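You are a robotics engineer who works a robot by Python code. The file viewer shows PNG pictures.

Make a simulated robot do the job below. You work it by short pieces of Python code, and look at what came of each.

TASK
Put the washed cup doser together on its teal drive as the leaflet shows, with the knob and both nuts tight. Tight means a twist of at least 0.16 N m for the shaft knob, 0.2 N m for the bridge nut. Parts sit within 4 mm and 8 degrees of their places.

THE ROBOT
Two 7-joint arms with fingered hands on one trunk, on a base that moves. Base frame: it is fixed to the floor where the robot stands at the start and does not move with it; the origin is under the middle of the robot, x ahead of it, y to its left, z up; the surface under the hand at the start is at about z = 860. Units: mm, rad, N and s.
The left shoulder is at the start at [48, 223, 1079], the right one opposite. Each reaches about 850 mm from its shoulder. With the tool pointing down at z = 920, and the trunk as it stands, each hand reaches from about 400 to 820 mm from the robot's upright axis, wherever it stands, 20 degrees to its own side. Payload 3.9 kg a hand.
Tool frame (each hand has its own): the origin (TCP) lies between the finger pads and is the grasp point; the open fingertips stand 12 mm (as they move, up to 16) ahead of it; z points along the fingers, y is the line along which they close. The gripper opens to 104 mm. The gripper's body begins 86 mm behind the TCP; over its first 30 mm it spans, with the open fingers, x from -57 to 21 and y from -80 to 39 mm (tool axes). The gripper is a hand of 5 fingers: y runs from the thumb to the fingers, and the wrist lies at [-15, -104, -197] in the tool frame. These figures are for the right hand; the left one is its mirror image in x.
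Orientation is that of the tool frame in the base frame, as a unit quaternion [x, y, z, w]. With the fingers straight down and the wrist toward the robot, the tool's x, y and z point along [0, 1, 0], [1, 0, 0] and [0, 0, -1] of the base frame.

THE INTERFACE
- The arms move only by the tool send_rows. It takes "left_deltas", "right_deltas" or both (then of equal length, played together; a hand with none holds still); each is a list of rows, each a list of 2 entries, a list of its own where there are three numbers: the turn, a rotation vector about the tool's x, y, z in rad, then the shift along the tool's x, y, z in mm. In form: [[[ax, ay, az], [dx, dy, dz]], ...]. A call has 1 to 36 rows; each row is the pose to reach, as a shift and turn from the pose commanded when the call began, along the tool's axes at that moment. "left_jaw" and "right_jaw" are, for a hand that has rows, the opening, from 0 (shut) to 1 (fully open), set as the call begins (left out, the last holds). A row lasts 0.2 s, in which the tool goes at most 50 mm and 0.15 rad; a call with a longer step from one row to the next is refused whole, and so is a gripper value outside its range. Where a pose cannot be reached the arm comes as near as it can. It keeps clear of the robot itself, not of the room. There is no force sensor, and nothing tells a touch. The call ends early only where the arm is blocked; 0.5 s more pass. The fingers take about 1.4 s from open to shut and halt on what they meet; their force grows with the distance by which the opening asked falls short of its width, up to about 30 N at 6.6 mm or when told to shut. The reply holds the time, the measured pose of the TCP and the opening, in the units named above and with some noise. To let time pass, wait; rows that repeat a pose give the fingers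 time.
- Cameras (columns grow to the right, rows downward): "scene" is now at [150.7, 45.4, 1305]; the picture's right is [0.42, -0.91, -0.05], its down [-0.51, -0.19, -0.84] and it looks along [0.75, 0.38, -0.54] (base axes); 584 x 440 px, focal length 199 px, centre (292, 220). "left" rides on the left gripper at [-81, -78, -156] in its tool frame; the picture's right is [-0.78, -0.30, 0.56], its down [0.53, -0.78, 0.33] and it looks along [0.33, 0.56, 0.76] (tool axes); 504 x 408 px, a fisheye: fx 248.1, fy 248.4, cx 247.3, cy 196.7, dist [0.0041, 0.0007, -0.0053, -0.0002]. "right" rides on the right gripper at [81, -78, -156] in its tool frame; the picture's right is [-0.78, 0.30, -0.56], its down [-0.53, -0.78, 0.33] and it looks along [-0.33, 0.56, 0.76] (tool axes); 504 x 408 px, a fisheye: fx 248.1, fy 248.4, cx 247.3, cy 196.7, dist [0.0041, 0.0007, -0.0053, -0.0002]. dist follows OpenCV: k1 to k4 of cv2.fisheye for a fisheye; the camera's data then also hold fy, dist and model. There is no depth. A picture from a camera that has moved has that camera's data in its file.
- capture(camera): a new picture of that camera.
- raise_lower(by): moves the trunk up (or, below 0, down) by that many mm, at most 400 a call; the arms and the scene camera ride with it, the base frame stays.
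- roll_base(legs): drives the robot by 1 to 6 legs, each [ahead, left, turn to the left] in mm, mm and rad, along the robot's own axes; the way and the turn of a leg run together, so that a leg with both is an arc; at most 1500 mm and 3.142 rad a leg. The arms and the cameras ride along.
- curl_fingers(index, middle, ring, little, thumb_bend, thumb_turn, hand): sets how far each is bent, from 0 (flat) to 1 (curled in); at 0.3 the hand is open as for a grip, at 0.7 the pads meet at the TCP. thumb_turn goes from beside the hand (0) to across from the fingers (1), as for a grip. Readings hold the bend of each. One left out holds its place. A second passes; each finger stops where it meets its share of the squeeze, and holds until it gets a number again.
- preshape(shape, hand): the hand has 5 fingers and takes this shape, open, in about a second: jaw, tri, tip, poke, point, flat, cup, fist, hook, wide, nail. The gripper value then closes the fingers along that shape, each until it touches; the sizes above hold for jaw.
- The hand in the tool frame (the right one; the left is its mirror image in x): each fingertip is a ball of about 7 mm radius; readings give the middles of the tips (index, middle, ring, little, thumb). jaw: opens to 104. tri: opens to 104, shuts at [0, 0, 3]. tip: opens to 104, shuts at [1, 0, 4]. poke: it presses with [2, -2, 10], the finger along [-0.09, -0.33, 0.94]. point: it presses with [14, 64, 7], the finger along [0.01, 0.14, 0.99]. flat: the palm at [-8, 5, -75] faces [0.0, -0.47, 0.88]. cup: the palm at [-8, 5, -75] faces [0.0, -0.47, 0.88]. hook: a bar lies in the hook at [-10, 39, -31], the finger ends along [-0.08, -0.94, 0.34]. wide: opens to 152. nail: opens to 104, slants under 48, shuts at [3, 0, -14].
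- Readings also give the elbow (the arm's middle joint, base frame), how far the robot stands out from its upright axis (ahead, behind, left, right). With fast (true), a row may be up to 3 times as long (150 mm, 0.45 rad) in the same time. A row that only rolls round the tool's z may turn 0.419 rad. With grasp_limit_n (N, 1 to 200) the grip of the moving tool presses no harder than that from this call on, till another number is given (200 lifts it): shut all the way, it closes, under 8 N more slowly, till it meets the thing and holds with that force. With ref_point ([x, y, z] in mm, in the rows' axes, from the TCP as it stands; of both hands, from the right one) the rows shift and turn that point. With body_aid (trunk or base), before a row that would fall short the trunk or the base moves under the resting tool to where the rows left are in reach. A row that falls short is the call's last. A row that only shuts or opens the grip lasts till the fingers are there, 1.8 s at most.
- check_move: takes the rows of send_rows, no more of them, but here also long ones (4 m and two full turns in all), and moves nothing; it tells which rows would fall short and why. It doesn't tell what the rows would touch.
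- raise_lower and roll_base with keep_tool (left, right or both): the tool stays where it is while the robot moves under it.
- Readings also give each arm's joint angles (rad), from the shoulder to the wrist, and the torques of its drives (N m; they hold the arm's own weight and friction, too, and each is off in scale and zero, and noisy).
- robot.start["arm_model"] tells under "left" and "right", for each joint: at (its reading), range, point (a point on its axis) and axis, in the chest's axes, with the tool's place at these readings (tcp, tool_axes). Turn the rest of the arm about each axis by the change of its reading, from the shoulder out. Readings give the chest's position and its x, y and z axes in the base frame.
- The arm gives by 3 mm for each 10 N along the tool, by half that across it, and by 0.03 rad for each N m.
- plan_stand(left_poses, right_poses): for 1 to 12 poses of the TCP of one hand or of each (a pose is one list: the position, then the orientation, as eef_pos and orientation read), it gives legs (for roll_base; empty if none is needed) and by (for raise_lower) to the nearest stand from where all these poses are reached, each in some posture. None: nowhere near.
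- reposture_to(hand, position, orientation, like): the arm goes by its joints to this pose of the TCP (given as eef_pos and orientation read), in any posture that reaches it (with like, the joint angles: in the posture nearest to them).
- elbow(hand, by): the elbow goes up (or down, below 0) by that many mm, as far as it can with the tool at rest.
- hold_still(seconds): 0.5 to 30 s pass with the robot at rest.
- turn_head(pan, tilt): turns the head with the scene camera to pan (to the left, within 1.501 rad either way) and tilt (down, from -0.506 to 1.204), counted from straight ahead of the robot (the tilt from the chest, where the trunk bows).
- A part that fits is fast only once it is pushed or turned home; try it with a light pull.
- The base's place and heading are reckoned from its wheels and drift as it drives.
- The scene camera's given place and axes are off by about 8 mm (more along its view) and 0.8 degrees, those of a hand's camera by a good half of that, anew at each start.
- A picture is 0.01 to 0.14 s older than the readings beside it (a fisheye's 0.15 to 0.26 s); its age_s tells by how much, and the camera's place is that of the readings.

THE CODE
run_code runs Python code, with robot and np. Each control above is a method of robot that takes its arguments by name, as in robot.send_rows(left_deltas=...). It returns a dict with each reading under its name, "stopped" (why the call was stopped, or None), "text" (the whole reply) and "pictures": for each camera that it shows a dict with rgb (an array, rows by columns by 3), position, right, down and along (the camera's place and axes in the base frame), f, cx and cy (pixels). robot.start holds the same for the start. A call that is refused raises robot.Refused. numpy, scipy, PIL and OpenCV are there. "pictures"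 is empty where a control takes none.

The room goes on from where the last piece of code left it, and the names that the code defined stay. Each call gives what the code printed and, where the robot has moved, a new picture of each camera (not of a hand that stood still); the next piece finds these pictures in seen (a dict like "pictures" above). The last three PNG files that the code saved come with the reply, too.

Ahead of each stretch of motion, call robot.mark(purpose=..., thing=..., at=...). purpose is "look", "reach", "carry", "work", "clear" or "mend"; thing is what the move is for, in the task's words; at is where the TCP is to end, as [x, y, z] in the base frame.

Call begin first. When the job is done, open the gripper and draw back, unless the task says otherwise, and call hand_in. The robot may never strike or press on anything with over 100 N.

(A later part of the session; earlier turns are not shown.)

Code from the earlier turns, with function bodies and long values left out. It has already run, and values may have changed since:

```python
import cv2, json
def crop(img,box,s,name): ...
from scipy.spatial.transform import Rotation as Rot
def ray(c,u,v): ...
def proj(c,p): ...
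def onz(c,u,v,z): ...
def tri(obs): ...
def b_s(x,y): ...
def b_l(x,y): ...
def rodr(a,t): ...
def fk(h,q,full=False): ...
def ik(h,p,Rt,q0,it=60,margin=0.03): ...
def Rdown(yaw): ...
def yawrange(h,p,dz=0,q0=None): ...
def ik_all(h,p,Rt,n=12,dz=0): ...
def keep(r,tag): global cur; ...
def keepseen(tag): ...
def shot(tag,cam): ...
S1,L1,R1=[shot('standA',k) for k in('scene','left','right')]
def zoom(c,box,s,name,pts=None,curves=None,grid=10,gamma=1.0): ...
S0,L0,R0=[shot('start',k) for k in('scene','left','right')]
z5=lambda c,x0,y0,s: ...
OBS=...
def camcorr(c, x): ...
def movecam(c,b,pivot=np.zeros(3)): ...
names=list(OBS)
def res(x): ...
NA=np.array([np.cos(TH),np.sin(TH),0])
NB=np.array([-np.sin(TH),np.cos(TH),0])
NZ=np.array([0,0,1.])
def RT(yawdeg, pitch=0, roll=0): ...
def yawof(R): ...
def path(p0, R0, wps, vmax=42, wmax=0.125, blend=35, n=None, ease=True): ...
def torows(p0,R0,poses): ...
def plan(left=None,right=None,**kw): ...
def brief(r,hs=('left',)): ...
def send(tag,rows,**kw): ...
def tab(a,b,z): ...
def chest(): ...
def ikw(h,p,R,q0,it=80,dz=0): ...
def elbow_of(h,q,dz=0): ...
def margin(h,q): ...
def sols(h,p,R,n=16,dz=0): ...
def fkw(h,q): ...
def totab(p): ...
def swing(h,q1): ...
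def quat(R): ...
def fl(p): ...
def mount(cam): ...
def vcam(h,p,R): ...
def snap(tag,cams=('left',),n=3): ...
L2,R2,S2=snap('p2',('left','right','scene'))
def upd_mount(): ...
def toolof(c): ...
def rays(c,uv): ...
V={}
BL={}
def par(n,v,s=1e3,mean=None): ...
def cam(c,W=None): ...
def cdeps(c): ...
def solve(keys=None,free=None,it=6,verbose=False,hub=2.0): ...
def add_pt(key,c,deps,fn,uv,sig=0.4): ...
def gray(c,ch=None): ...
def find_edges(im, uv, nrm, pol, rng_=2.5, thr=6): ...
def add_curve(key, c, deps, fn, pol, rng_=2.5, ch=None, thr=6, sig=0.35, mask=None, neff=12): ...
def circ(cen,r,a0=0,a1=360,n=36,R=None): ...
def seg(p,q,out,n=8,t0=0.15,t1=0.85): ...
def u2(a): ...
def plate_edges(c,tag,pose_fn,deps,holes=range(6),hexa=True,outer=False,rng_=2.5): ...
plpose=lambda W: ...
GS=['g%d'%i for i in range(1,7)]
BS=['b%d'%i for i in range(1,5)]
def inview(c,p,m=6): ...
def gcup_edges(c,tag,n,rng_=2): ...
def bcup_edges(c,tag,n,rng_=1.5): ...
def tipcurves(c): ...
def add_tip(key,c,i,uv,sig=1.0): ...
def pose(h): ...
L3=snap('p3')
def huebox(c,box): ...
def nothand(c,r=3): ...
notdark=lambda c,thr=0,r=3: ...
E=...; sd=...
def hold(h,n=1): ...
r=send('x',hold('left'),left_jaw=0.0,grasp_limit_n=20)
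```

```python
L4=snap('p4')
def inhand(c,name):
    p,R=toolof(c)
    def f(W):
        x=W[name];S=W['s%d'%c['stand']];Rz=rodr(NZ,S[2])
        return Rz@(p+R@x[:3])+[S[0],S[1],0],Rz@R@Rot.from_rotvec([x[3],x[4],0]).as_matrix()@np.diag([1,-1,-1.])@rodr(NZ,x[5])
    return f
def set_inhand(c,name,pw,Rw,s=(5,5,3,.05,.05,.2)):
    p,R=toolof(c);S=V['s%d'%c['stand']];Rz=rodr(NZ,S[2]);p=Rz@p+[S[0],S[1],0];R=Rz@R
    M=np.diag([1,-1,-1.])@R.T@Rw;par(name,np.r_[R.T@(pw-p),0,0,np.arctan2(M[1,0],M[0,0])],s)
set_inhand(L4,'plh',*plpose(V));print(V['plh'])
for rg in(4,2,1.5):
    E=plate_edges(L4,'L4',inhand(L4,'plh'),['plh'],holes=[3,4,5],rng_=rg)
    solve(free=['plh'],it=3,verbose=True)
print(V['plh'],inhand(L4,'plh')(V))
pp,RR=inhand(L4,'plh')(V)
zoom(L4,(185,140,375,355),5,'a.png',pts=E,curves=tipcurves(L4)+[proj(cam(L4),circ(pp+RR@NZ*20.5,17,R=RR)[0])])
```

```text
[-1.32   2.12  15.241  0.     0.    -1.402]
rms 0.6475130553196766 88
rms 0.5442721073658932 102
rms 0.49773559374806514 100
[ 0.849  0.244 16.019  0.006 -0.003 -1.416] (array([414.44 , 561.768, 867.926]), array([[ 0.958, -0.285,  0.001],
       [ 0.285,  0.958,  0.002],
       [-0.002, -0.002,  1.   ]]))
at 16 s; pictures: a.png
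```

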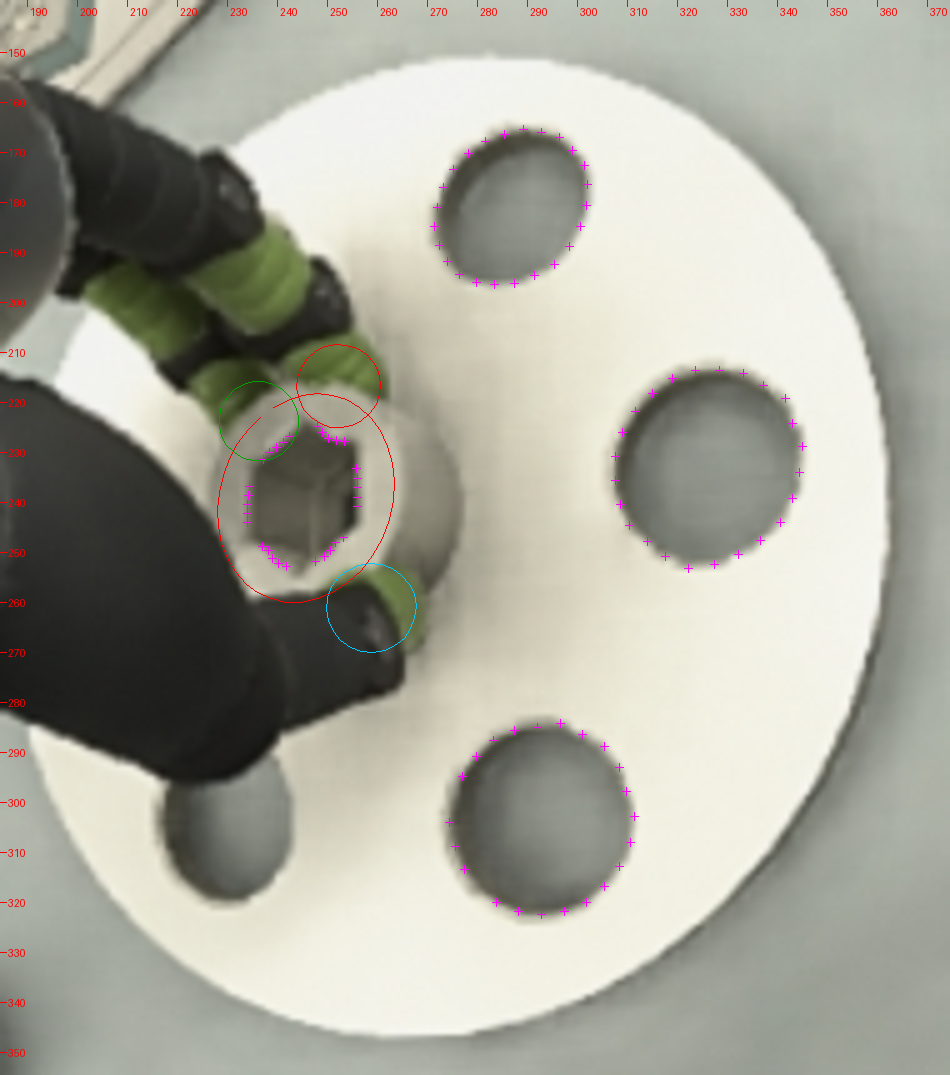

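```python
c0=(V['p_postL']+V['p_postR'])/2;d=V['p_postL']-V['p_postR']
par('dr',[c0[0],c0[1],913,np.arctan2(d[1],d[0])-np.pi/2])
par('drd',[117.7,9,7.5,10,98,35,68,2.8]) # post offset, post r, shaft r, hex apothem, post h, hex h, shaft h, stud r
par('drb',[96,135]) # half sizes of the top
def drf(W): return W['dr'][:3],rodr(NZ,W['dr'][3])
def drp(W,a,b,z): p,R=drf(W);return p+R@np.array([a,b,z])
def sil(c,base,r,z0,z1,side,n=8,axis=NZ):
    v=base-c['position'];v=v-axis*(v@axis);D=np.linalg.norm(v);v/=D;w=np.cross(axis,v)*side
    o=w*np.sqrt(1-(r/D)**2)-v*(r/D)
    return seg(base+o*r+axis*z0,base+o*r+axis*z1,o,n,0,1)
def drive_curves(c):
    cc=cam(c);o=[]
    d=V['drd']
    for b in(1,-1):
        for z,r in((0,d[1]),(d[4],d[1]),(d[4]+18,d[7])):o.append(proj(cc,circ(drp(V,0,b*d[0],z),r,0,359.9)[0]))
    for z in(0,d[5]):o.append(proj(cc,[drp(V,*(u2(k*np.pi/3)*d[3]/np.cos(np.pi/6))[:2],z) for k in range(7)]))
    for z,r in((d[6],d[2]),(d[6]+12,3)):o.append(proj(cc,circ(drp(V,0,0,z),r,0,359.9)[0]))
    A,B=V['drb'];cs=[(A,B),(A,-B),(-A,-B),(-A,B),(A,B)]
    o.append(proj(cc,[drp(V,*(np.array(cs[i])*(1-t)+np.array(cs[i+1])*t),0) for i in range(4) for t in np.linspace(0,1,10)]))
    return o
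print(V['dr'],np.linalg.norm(d)/2)
zoom(R2,(0,70,220,290),5,'a.png',curves=drive_curves(R2))
zoom(R0,(10,95,205,255),6,'b.png',curves=drive_curves(R0))
zoom(L2,(360,20,504,210),6,'c.png',curves=drive_curves(L2))
```

```text
[525.329 235.853 913.      0.306] 117.66781463493848
at 16 s; pictures: a.png, b.png, c.png
```

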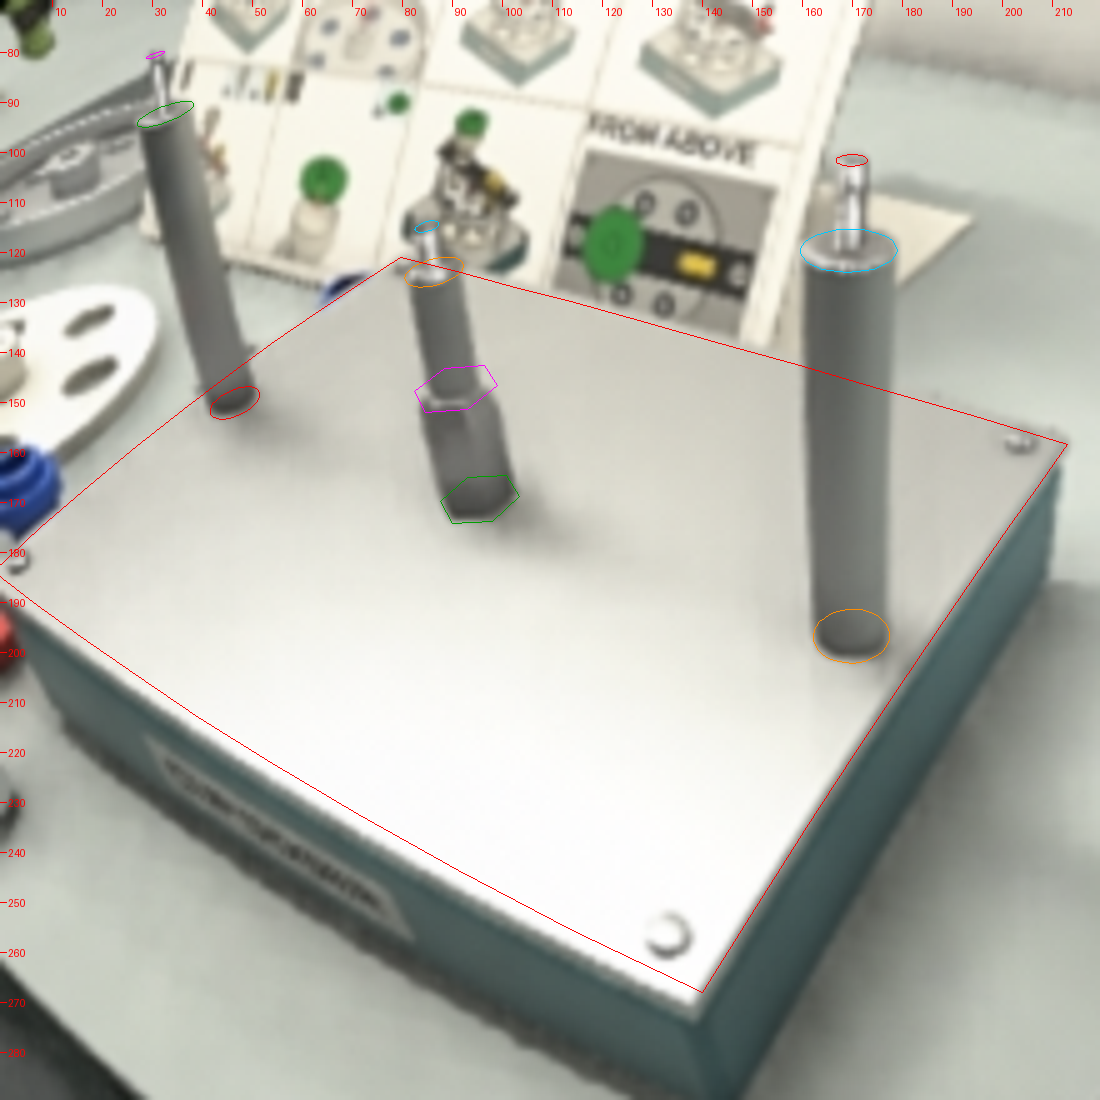

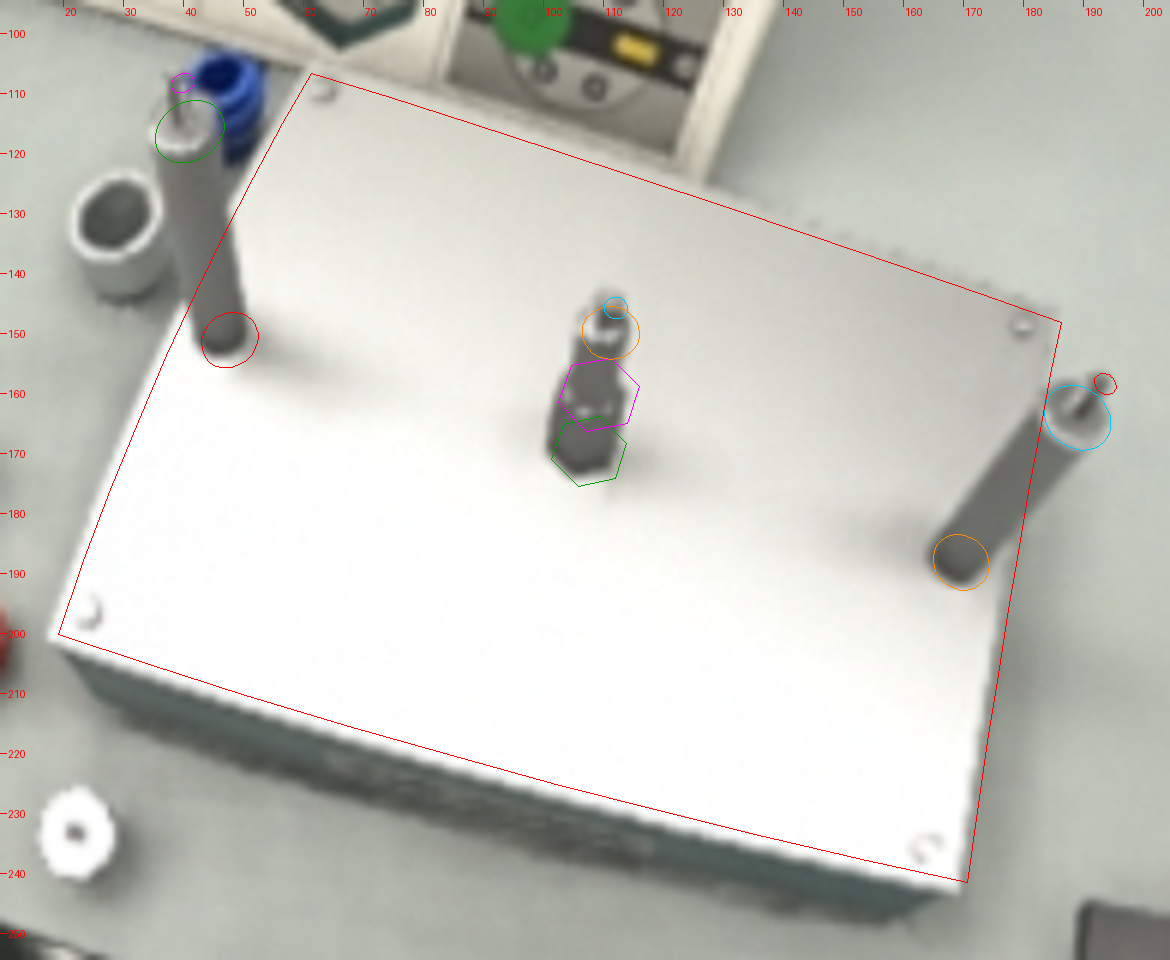

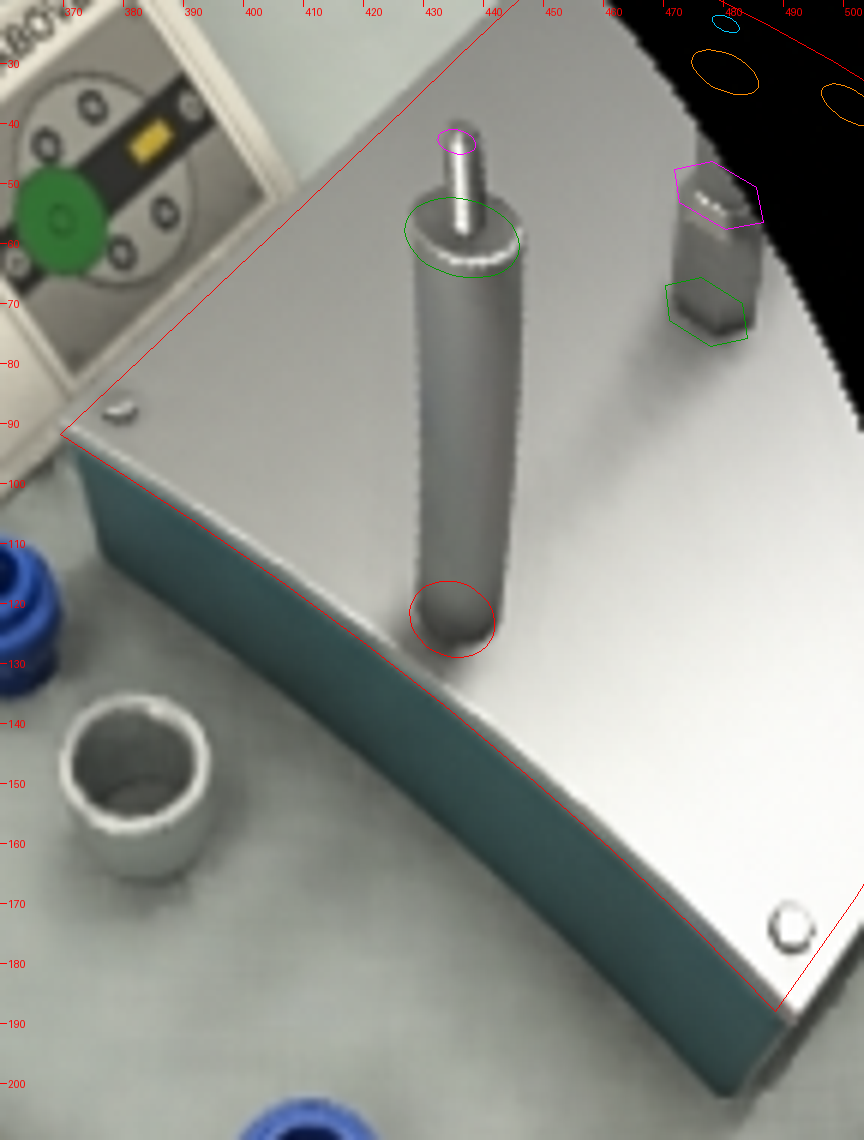

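```python
SH=np.r_[V['dr'][:2],0]
p,R=pose('left')
robot.mark(purpose='carry',thing='lower plate',at=fl(tab(0,0,937)))
rows=plan(left=[(p+[0,0,90],R),(tab(-5,270,1072),RT(-22)),(tab(0,130,1072),RT(-39))],vmax=36)
r=send('x',rows);print(r['left_fingertips'])
L5,R5=snap('p5',('left','right'))
```

```text
left [ 486.745  360.592 1071.94 ] yaw -39.2 z [-0.008, -0.008, -1.0] gap 23.8 q [1.792, 0.351, -1.056, 1.606, 1.339, -1.559, 0.527] t 19.3
[[-8.5, 18.2, 3.8], [9.1, 21.9, 5.3], [25.4, -5.0, -65.4], [36.8, -5.3, -70.1], [-0.6, -19.3, 2.3]]
at 19 s; pictures: scene, left
```

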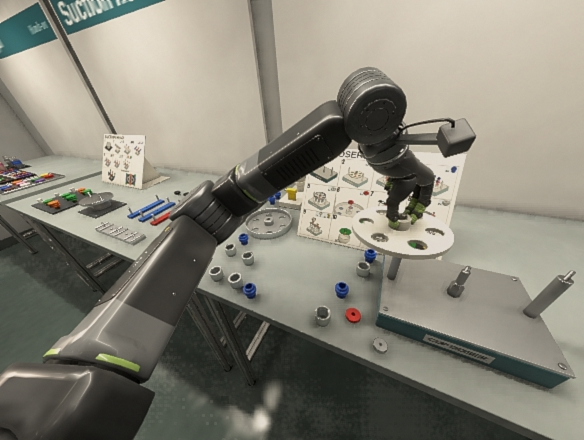

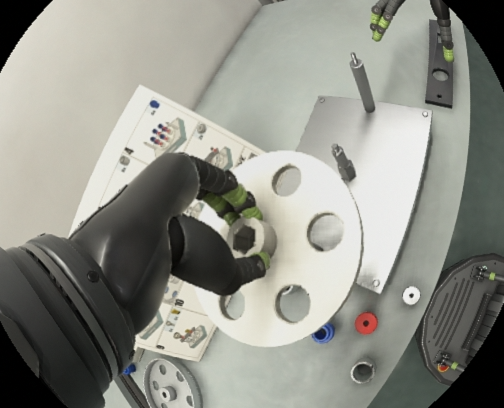

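```python
V['drd'][:]=[117.7,8,6,9.3,98,33,68,3]
def post_edges(c,tag,posts=(1,-1),zr=(8,88),rng_=2.5,base=True,mask=None):
    E=[];cc=cam(c);mk=nothand(c) if mask is None else mask
    for b in posts:
        for side in(1,-1):
            f=lambda W,b=b,side=side:sil(cc,drp(W,0,b*W['drd'][0],0),W['drd'][1],zr[0],zr[1],side,12)
            E.append(add_curve((tag,'post',b,side),c,['dr','drd'],f,+1,rng_,neff=5,mask=mk))
        if base:
            v=cc['position']-drp(V,0,b*117,0);a=np.degrees(np.arctan2(v[1],v[0]))
            f=lambda W,b=b,a=a:circ(drp(W,0,b*W['drd'][0],0),W['drd'][1],a-55,a+55,7)
            E.append(add_curve((tag,'postb',b),c,['dr','drd'],f,+1,rng_,neff=2,mask=mk))
    return np.vstack(E)
def shaft_edges(c,tag,rng_=2.5,hexa=True,zr=(42,62)):
    E=[];cc=cam(c);v=cc['position']-drp(V,0,0,0);a=np.arctan2(v[1],v[0])-V['dr'][3]
    for side in(1,-1):
        f=lambda W,side=side:sil(cc,drp(W,0,0,0),W['drd'][2],zr[0],zr[1],side,6)
        E.append(add_curve((tag,'shaft',side),c,['dr','drd'],f,+1,rng_,neff=3))
        if hexa:
            k=max(range(6),key=lambda k:side*np.sin(k*np.pi/3-a))
            def f(W,k=k,side=side):
                q=u2(k*np.pi/3)*W['drd'][3]/np.cos(np.pi/6);return seg(drp(W,q[0],q[1],3),drp(W,q[0],q[1],26),u2(a+V['dr'][3]+side*np.pi/2),6,0,1)
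            E.append(add_curve((tag,'hexs',side),c,['dr','drd'],f,+1,rng_,neff=3))
    if hexa:
        for k in range(6):
            if np.cos((k+.5)*np.pi/3-a)>0.55:
                def f(W,k=k):
                    rr=W['drd'][3]/np.cos(np.pi/6);q=u2(k*np.pi/3)*rr;q2=u2((k+1)*np.pi/3)*rr
                    return seg(drp(W,q[0],q[1],0),drp(W,q2[0],q2[1],0),u2((k+.5)*np.pi/3+V['dr'][3]),4,.25,.75)
                E.append(add_curve((tag,'hexb',k),c,['dr','drd'],f,+1,rng_,neff=1.5))
    return np.vstack(E)
par('plh5',V['plh'],(5,5,3,.05,.05,.2))
for rg in(2.5,1.5):
    E5=[plate_edges(L5,'L5',inhand(L5,'plh5'),['plh5'],holes=[3,4,5],rng_=rg),post_edges(L5,'L5',(-1,),rng_=rg),shaft_edges(L5,'L5',rg)]
    for n in('g1',):E5.append(gcup_edges(L5,'L5',n))
    ER=[post_edges(R5,'R5',rng_=rg),shaft_edges(R5,'R5',rg)]
    post_edges(R0,'R0',(-1,),rng_=rg);shaft_edges(R0,'R0',rg);post_edges(L0,'L0',rng_=rg);shaft_edges(L0,'L0',rg);post_edges(L2,'L2',(1,),rng_=rg)
    sd=solve(verbose=True,it=3)
for n in('c_left','c_right','dr','drd','plh5','pld','pl'):print(n,V[n],sd[n])
zoom(L5,(250,40,440,340),4,'a.png',pts=np.vstack(E5),curves=drive_curves(L5))
zoom(R5,(0,0,220,220),5,'b.png',pts=np.vstack(ER))
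zoom(L5,(320,135,370,190),16,'c.png')
```

```text
rms 0.5816167190212038 2533
rms 0.575128832217058 2538
c_left [-0.004  0.004  0.003 -1.928  1.299 -4.337] [0.    0.    0.001 0.373 0.427 0.532]
c_right [ 0.005 -0.004  0.013 -1.986  7.721 10.377] [0.001 0.001 0.001 0.602 0.529 0.651]
dr [525.112 238.385 913.118   0.304] [0.314 0.433 0.442 0.001]
drd [117.506   8.737   6.743   9.738  98.     35.     68.      2.8  ] [   0.137    0.062    0.113    0.105 1000.    1000.    1000.    1000.   ]
plh5 [ 4.573  1.413 20.549  0.029 -0.042 -1.409] [0.402 0.441 0.731 0.006 0.008 0.003]
pld [60.165 15.029 84.    20.709 10.613 19.5  ] [   0.102    0.038 1000.       0.162    0.055 1000.   ]
pl [417.363 563.822 863.692   0.304] [0.411 0.374 0.686 0.001]
at 19 s; pictures: a.png, b.png, c.png
```

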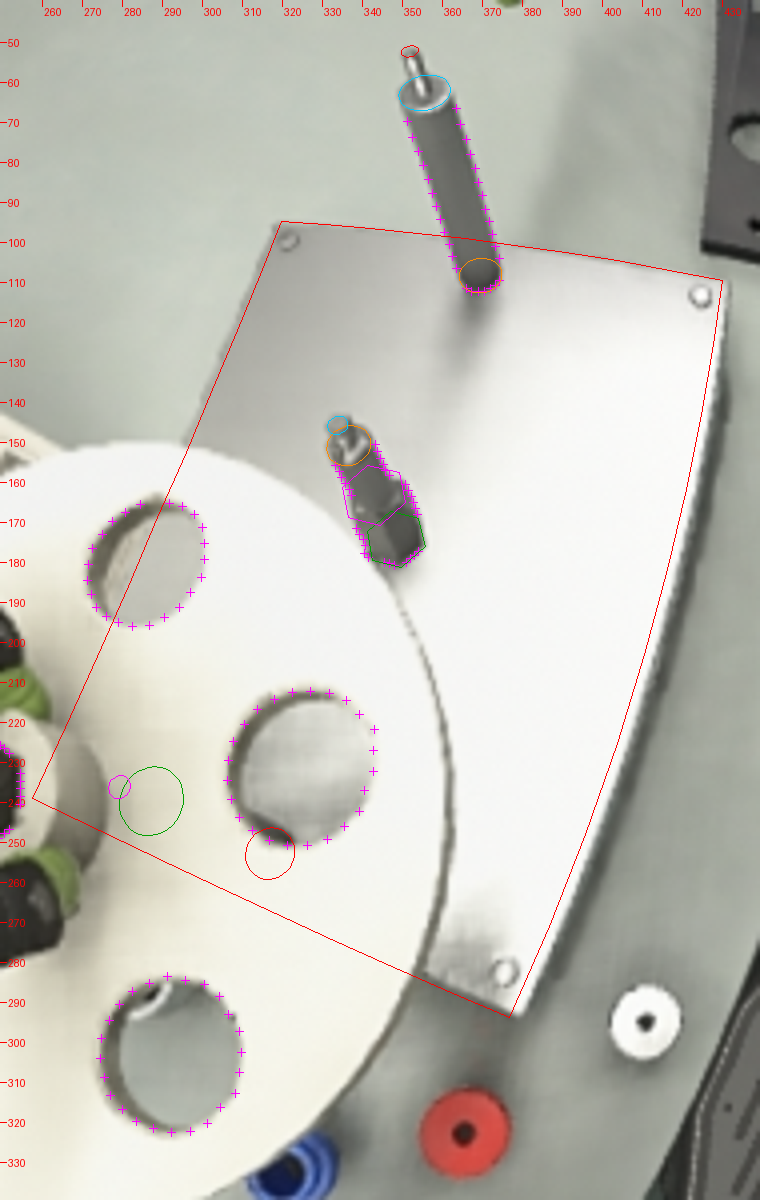

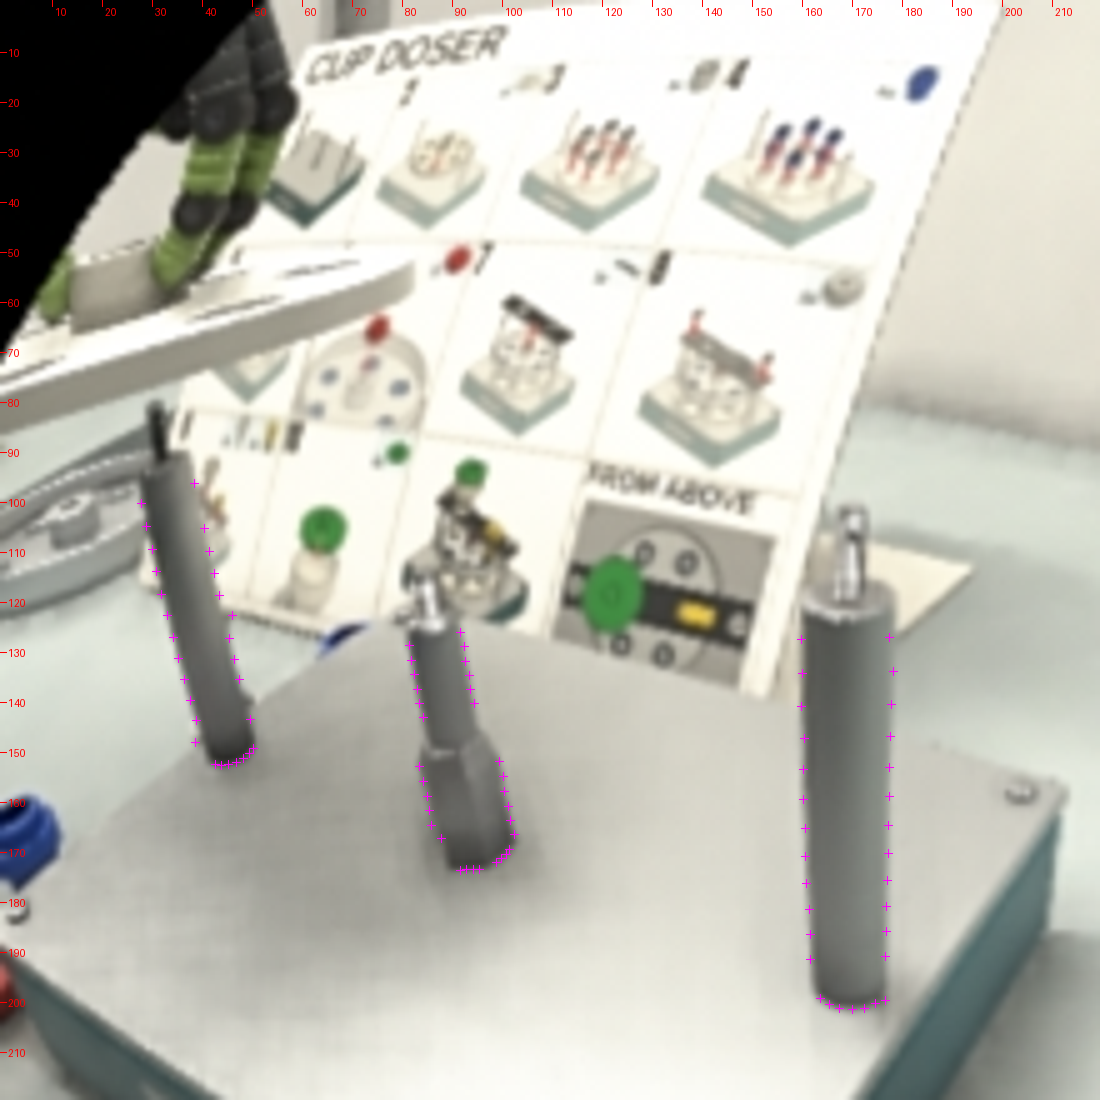

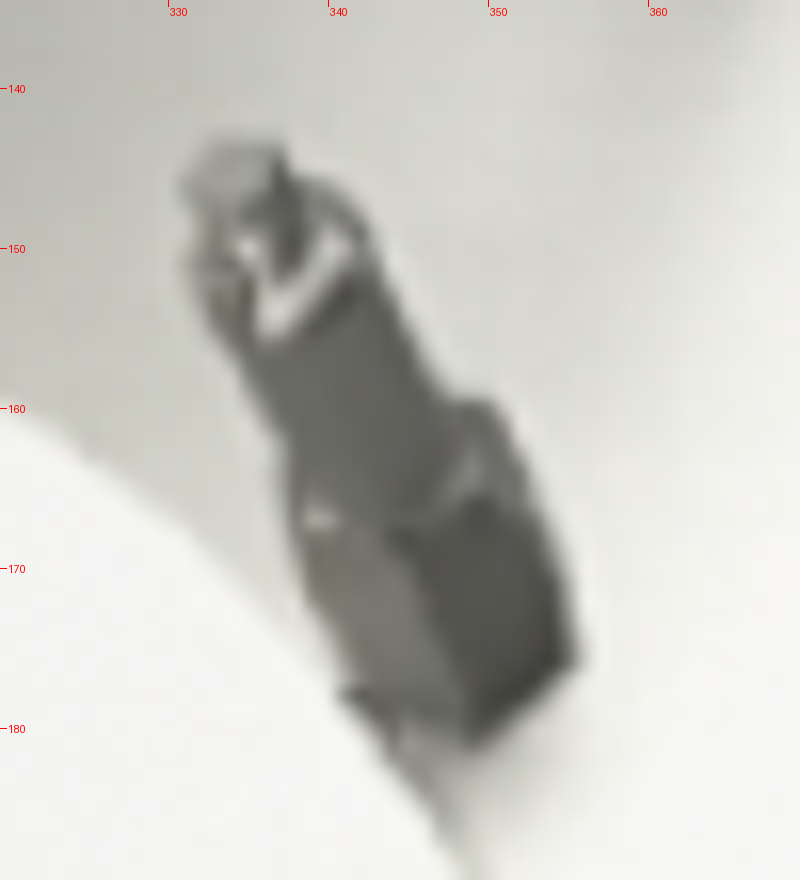

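```python
def report(top=14):
    o=[(np.sqrt(np.mean(f(V)**2)),np.abs(f(V)).mean(),len(f(V)),k) for k,(d,f) in BL.items()]
    o.sort(key=lambda t:-t[0]**2*t[2])
    for t in o[:top]:print('%.2f %d'%(t[0],t[2]),t[3],np.round(BL[t[3]][1](V)[:6],1))
report(20)
```

```text
1.51 24 ('L3', 'g1', 'in') [-1.7 -1.7 -1.4 -1.2 -1.3 -1.1]
1.82 12 ('R0', 'post', -1, -1) [1.7 2.2 2.3 2.1 1.8 2.1]
1.19 24 ('L3', 'g2', 'in') [ 2.2 -1.  -1.3 -1.5 -0.  -0.3]
1.16 24 ('L5', 'g1', 'in') [ 0.4  0.2  0.2 -0.3 -0.8 -1.1]
3.89 2 tR2 [5.3 1.4]
1.12 24 ('L3', 'g6', 'in') [-0.8 -0.7 -0.5 -0.2  0.3 -0.3]
1.11 24 ('L3', 'g5', 'in') [-0.3  1.1  1.9 -0.1  1.8  2.2]
3.65 2 tR4 [4.9 1.5]
1.44 12 ('R0', 'post', -1, 1) [-1.8 -1.5 -1.7 -1.4 -1.4 -1.4]
0.98 24 ('L3', 'hole', 3) [-1.6 -1.9 -2.2 -0.3  0.3 -0.8]
3.20 2 tR1 [4.5 0. ]
1.85 6 ('R0', 'hexs', 1) [1.9 1.6 1.6 1.8 2.1 2.1]
0.90 24 ('L2', 'g1', 'in') [-0.7 -0.5 -0.7 -0.7 -0.6 -1.1]
3.11 2 tR0 [4.4 0.3]
0.86 24 ('L0', 'g5', 'in') [0.9 0.8 0.7 0.9 1.2 1.4]
1.68 6 ('R0', 'shaft', 1) [-2.3 -1.5 -1.6 -1.3 -1.3 -1.9]
0.83 23 ('L0', 'b4', 'in') [-0.2 -0.4 -0.4 -2.   1.4  1.3]
1.76 5 ('L5', 'hex', 1) [-1.7 -1.7 -1.7 -1.8 -1.8]
2.75 2 ('b5', 0) [-0.7  3.8]
0.77 24 ('R1', 'g2', 'in') [1.  1.  0.9 0.4 0.4 0.8]
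at 19 s; pictures: none, as the robot has not moved
```

```python
def eid(c):
    if 'eid' not in c:
        c['eid']='e_%s_%s'%(c['tag'],c['cam'])
        if c['eid'] not in V: par(c['eid'],np.zeros(6),[.003]*3+[1.5]*3)
    return c['eid']
def xform(c,W):
    # true = A @ given + t
    e=W[eid(c)];S=W['s%d'%c['stand']]
    if 'piv' not in c:c['piv']=toolof(c)[0] if c['cam']!='scene' else np.array(c['position'])
    A=Rot.from_rotvec(e[:3]).as_matrix();t=c['piv']-A@c['piv']+e[3:]
    Rz=rodr(NZ,S[2]);return Rz@A,Rz@t+[S[0],S[1],0]
def cam(c,W=None):
    W=V if W is None else W
    d=camcorr(c,W['c_'+c['cam']]);A,t=xform(c,W)
    d['position']=A@d['position']+t
    for k in('right','down','along'):d[k]=A@d[k]
    return d
def cdeps(c): return ['c_'+c['cam'],'s%d'%c['stand'],eid(c)]
def ttool(c,W=None):
    W=V if W is None else W
    if 'tool' not in c:c['tool']=toolof(c)
    p,R=c['tool'];A,t=xform(c,W);return A@p+t,A@R
def inhand(c,name):
    def f(W):
        x=W[name];p,R=ttool(c,W)
        return p+R@x[:3],R@Rot.from_rotvec([x[3],x[4],0]).as_matrix()@np.diag([1,-1,-1.])@rodr(NZ,x[5])
    return f
def set_inhand(c,name,pw,Rw,s=(5,5,3,.05,.05,.2)):
    p,R=ttool(c);M=np.diag([1,-1,-1.])@R.T@Rw;par(name,np.r_[R.T@(pw-p),0,0,np.arctan2(M[1,0],M[0,0])],s)
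def tipcurves(c):
    p,R=ttool(c);cc=cam(c);out=[]
    for t in c[c['cam']+'_tips']:
        w=p+R@t;d=w-cc['position'];d/=np.linalg.norm(d);e1=np.cross(d,NZ);e1/=np.linalg.norm(e1);e2=np.cross(d,e1)
        out.append(proj(cc,[w+7*(np.cos(a)*e1+np.sin(a)*e2) for a in np.linspace(0,2*np.pi,25)]))
    return out
for k in list(BL):
    if not(isinstance(k,str)):BL.pop(k)
for n in names:
    for i,(c,u,v) in enumerate(OBS[n]):add_pt((n,i),c,['p_'+n],lambda W,n=n:W['p_'+n],(u,v),0.7 if n in('postL','postR','shaft','cornFL') else 0.5)
add_tip('tL30',L3,0,(244.8,199.5));add_tip('tL31',L3,1,(229.8,210.5))
par('drd',[117.5,8.7,6.5,9.7,98,33,68,3])
def all_edges(rg):
    for tag,c in(('L1',L1),('R1',R1),('L2',L2),('L0',L0)):
        if tag!='L0':plate_edges(c,tag,plpose,['pl'],rng_=rg)
        for n in GS:
            if inview(c,np.r_[V[n],892],10):gcup_edges(c,tag,n,rg)
        for n in BS:
            if inview(c,np.r_[V[n],896],10):bcup_edges(c,tag,n)
    plate_edges(L3,'L3',plpose,['pl'],holes=[0,3,4,5],rng_=rg)
    for n in('g1','g2','g5','g6'):gcup_edges(L3,'L3',n,rg)
    for n in('b1','b4'):bcup_edges(L3,'L3',n)
    plate_edges(L5,'L5',inhand(L5,'plh5'),['plh5'],holes=[3,4,5],rng_=rg);post_edges(L5,'L5',(-1,),rng_=rg);shaft_edges(L5,'L5',rg);gcup_edges(L5,'L5','g1')
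    post_edges(R2,'R2',rng_=rg);shaft_edges(R2,'R2',rg)
    post_edges(R0,'R0',(-1,),rng_=rg);shaft_edges(R0,'R0',rg);post_edges(L0,'L0',rng_=rg);shaft_edges(L0,'L0',rg);post_edges(L2,'L2',(1,),rng_=rg)
for rg in(2,1.5):
    all_edges(rg);sd=solve(verbose=True,it=3)
for n in ['c_left','c_right','c_scene','dr','drd','plh5','pld','pl','gd','bd']+[k for k in V if k[:2]=='e_']:print(n,V[n],sd.get(n))
report(8)
```

```text
rms 0.4672231704857821 2439
rms 0.46186980557665286 2438
c_left [-0.003  0.002  0.002  0.032 -0.271 -7.29 ] [0.002 0.002 0.002 0.639 0.647 1.261]
c_right [0.002 0.    0.008 1.129 7.603 7.842] [0.003 0.003 0.003 0.723 0.778 1.299]
c_scene [-0.013  0.007  0.007 -1.42  10.076 -0.619] [0.004 0.004 0.003 2.245 2.344 1.903]
dr [525.805 234.921 913.707   0.306] [1.183 0.866 1.409 0.003]
drd [117.807   8.704   6.793   9.805  98.     33.     68.      3.   ] [   0.335    0.064    0.108    0.103 1000.    1000.    1000.    1000.   ]
plh5 [ 1.045  0.4   17.588  0.027 -0.042 -1.408] [0.726 0.826 1.2   0.006 0.009 0.004]
pld [59.835 14.942 84.    20.577 10.563 19.5  ] [   0.197    0.059 1000.       0.199    0.069 1000.   ]
pl [416.872 560.21  868.328   0.305] [1.082 0.974 1.528 0.003]
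gd [890.566  13.124  17.   ] [   1.458    0.057 1000.   ]
bd [895.476   8.478] [1.472 0.064]
e_standA_right [ 0.001 -0.     0.    -0.455  1.457 -0.353] [0.002 0.002 0.002 0.927 0.969 0.983]
e_standA_left [-0.003  0.001  0.001 -0.699 -0.879  0.402] [0.002 0.002 0.002 1.01  1.048 1.065]
e_standA_scene [-0.    -0.    -0.     0.183  0.035 -0.485] [0.002 0.003 0.002 1.324 1.319 1.311]
e_start_scene [ 0.     0.001 -0.    -0.403 -0.005  0.203] [0.002 0.003 0.002 1.327 1.319 1.315]
e_start_left [ 0.001  0.     0.    -0.303  0.441 -0.452] [0.002 0.002 0.002 1.179 1.141 0.858]
e_p2_left [ 0.001  0.     0.    -0.025 -0.358  0.499] [0.002 0.002 0.002 0.75  0.732 0.704]
e_start_right [-0.     0.    -0.     0.507 -0.614 -0.851] [0.002 0.003 0.003 1.17  1.176 1.098]
e_p2_right [ 0.001 -0.001 -0.001 -0.095 -0.093  0.638] [0.002 0.003 0.002 1.108 1.217 1.075]
e_p3_left [ 0.002 -0.001  0.    -0.051  0.031  1.4  ] [0.002 0.002 0.002 0.771 0.743 0.793]
e_p5_left [-0.001 -0.    -0.001  1.342 -0.013 -1.   ] [0.002 0.003 0.002 0.889 0.812 0.819]
1.33 24 ('L3', 'g1', 'in') [-1.3 -1.5 -1.3 -1.3 -1.6 -1.5]
1.23 24 ('L3', 'g2', 'in') [ 2.2 -1.  -1.3 -1.5 -0.1 -0.4]
0.97 24 ('L3', 'g6', 'in') [-0.8 -1.  -0.8 -0.7 -0.1 -0.8]
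0.88 24 ('L3', 'hole', 3) [-1.5 -1.9 -2.4 -0.3  0.2 -0.7]
0.84 24 ('L0', 'g5', 'in') [0.9 0.8 0.6 0.7 1.  1.2]
0.83 24 ('L2', 'g1', 'in') [-0.8 -0.6 -0.9 -0.9 -0.8 -1.2]
0.82 24 ('L5', 'g1', 'in') [-0.1 -0.2 -0.1  0.  -0.3 -0.6]
1.78 5 ('L5', 'hex', 1) [-1.7 -1.8 -1.8 -1.8 -1.8]
at 19 s; pictures: none, as the robot has not moved
```

```python
SH=np.r_[V['dr'][:2],0]
V['plh5'][:]=[1.0,0.3,16.8,0.008,-0.005,-1.41]
def aim(c,name,pw,ang,level=False):
    # given-frame tool pose that puts the held part at pw with the angle ang
    x=V[name];M=Rot.from_rotvec([x[3]*level,x[4]*level,0]).as_matrix()@np.diag([1,-1,-1.])@rodr(NZ,x[5])
    R=rodr(NZ,ang)@M.T;p=pw-R@x[:3];A,t=xform(c,V)
    return A.T@(p-t),A.T@R
angP=V['dr'][3]-np.pi/6
pT,RTg=aim(L5,'plh5',drp(V,0,0,33+8+7),angP);print(totab(pT),yawof(RTg))
rows=plan(left=[(np.r_[pT[:2],1070],RTg),(pT,RTg)],vmax=24,blend=14)
r=send('x',rows)
L6,R6=snap('p6',('left','right'))
zoom(L6,(190,130,400,350),5,'a.png',curves=drive_curves(L6))
zoom(R6,(0,60,220,230),5,'b.png',curves=drive_curves(R6))
```

```text
[ -2.032  -0.058 979.35 ] -39.236658733344186
left [523.575 233.692 979.589] yaw -39.3 z [0.0, 0.007, -1.0] gap 23.7 q [1.707, 0.061, -1.251, 1.48, 1.124, -1.395, 0.693] t 22.0
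at 22 s; pictures: scene, left, a.png, b.png
```

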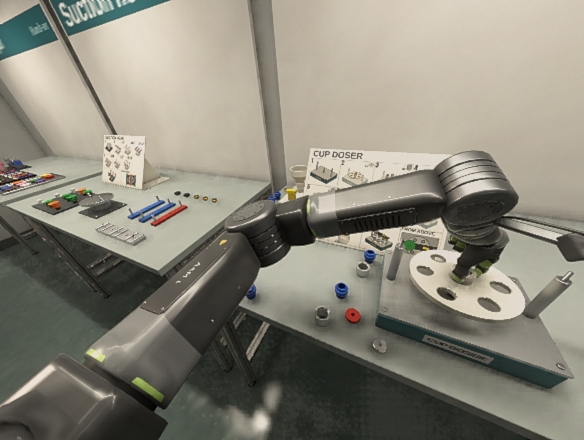

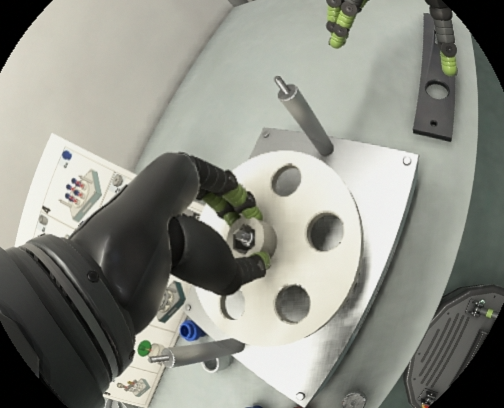

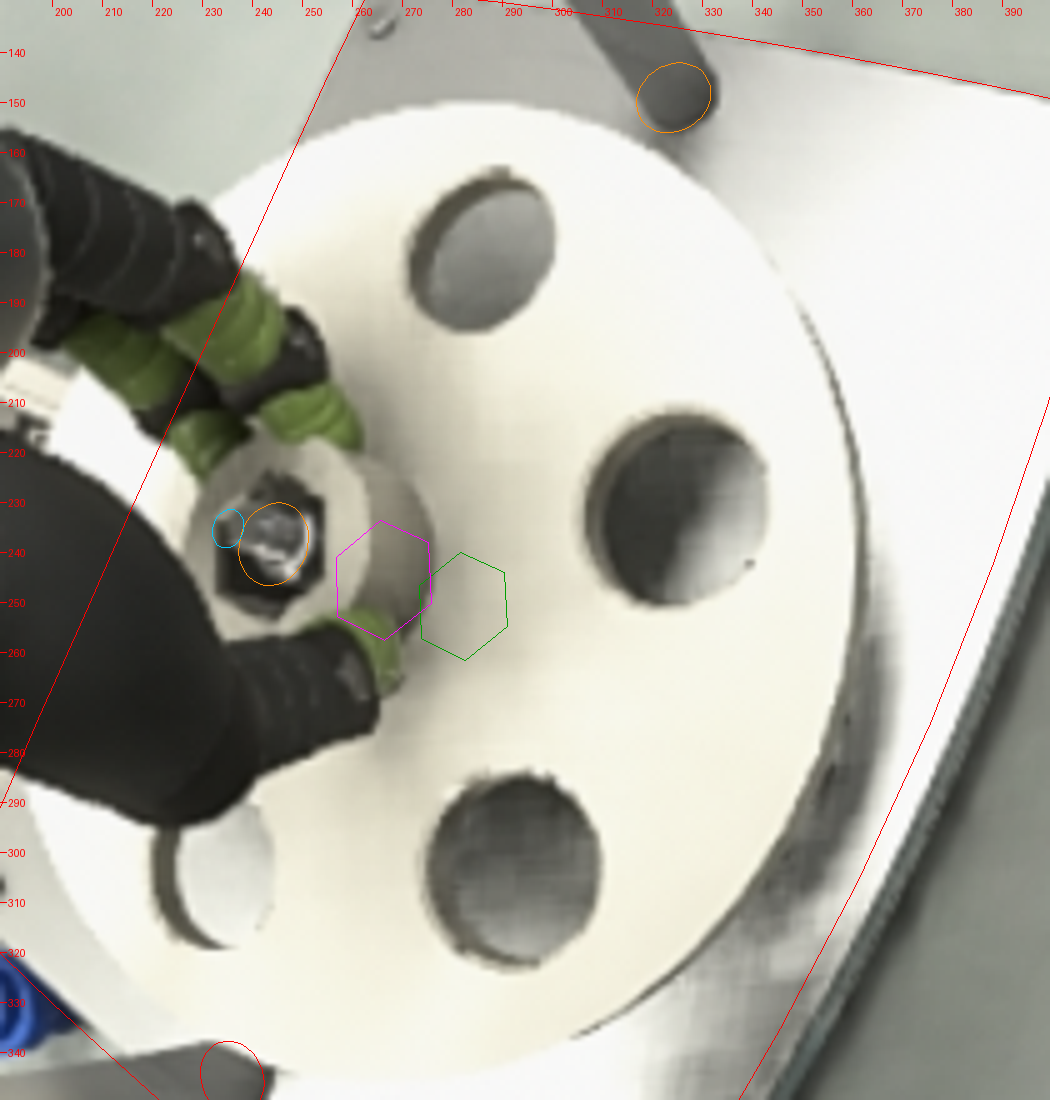

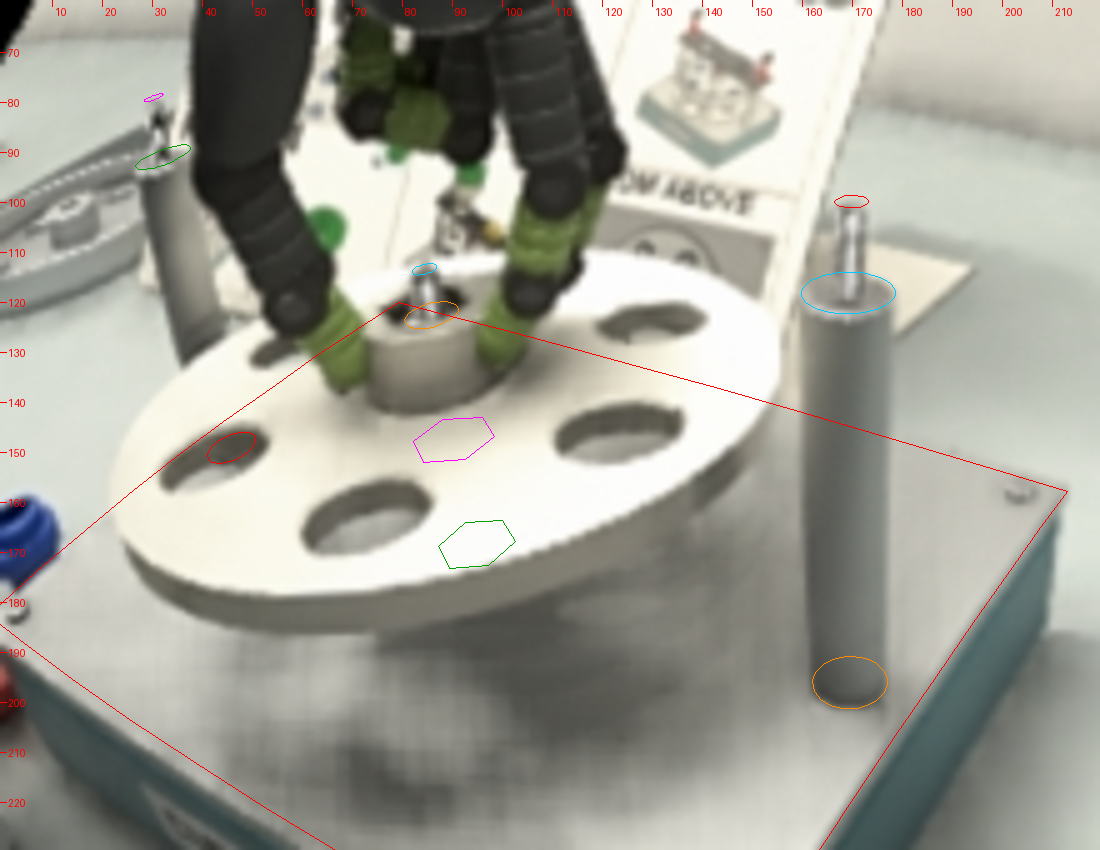

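```python
par('plh6',V['plh5'],(5,5,3,.05,.05,.2));par('plo',[84,8])
P6=inhand(L6,'plh6');D6=['plh6']+cdeps(L6)[1:]
def uniq(l):return list(dict.fromkeys(l))
_ac=add_curve
def add_curve(key,c,deps,fn,*a,**k):
    e=_ac(key,c,deps,fn,*a,**k)
    if key in BL:BL[key]=(uniq(BL[key][0]),BL[key][1])
    return e
def viewang(c,p,R=np.eye(3)):
    v=R.T@(cam(c)['position']-p);return np.degrees(np.arctan2(v[1],v[0]))
for rg in(2.5,1.5,1.5):
    EL=[plate_edges(L6,'L6',P6,D6,holes=[3,4,5],rng_=rg),post_edges(L6,'L6',(-1,),rng_=rg),post_edges(L6,'L6',(1,),zr=(25,88),base=False,rng_=rg)]
    ER=[plate_edges(R6,'R6',P6,D6,holes=[0,3,4,5],hexa=False,rng_=rg),post_edges(R6,'R6',(-1,),rng_=rg),post_edges(R6,'R6',(1,),zr=(45,88),base=False,rng_=rg)]
    a=viewang(R6,*P6(V))
    ER.append(add_curve(('R6','rim'),R6,D6+['plo'],lambda W:circ(P6(W)[0],W['plo'][0],a-70,a+50,24,P6(W)[1]),-1,rg+1))
    sd=solve(verbose=True,it=3)
def relrep(pf):
    p,R=pf(V);print('rel',totab(p)-totab(drp(V,0,0,0)),'axis',np.array([NA,NB])@R[:,2],'ang',np.degrees(np.arctan2(R[1,0],R[0,0])-V['dr'][3]))
for n in ['c_left','c_right','dr','drd','plh6','pld','plo','e_p6_left','e_p6_right']:print(n,V[n],sd.get(n))
relrep(P6)
zoom(L6,(140,70,400,380),4,'a.png',pts=np.vstack(EL),curves=drive_curves(L6))
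zoom(R6,(0,60,220,230),5,'b.png',pts=np.vstack(ER))
```

```text
rms 0.48585609673172353 2726
rms 0.47322305077454724 2762
rms 0.473004245998973 2763
c_left [-0.004  0.002  0.002 -0.268 -0.445 -7.551] [0.002 0.002 0.002 0.604 0.597 1.149]
c_right [0.003 0.001 0.009 1.06  7.891 7.674] [0.003 0.002 0.002 0.683 0.747 1.243]
dr [525.776 234.72  913.591   0.306] [0.996 0.716 1.192 0.002]
drd [117.769   8.754   6.795   9.811  98.     33.     68.      3.   ] [   0.275    0.047    0.107    0.102 1000.    1000.    1000.    1000.   ]
plh6 [ 1.017  0.307 17.574  0.024 -0.061 -1.411] [0.665 0.749 1.046 0.004 0.005 0.003]
pld [59.885 14.916 84.    20.795 10.669 19.5  ] [   0.164    0.049 1000.       0.162    0.06  1000.   ]
plo [87.291  8.   ] [   0.328 1000.   ]
e_p6_left [-0.002  0.002  0.002  0.612  1.35   1.241] [0.002 0.002 0.002 0.787 0.732 0.833]
e_p6_right [ 0.002 -0.001 -0.001 -0.267 -0.506 -0.058] [0.003 0.003 0.002 0.929 0.926 0.959]
rel [-0.532  1.489 49.668] axis [0.057 0.026] ang -29.97900593477426
at 22 s; pictures: a.png, b.png
```

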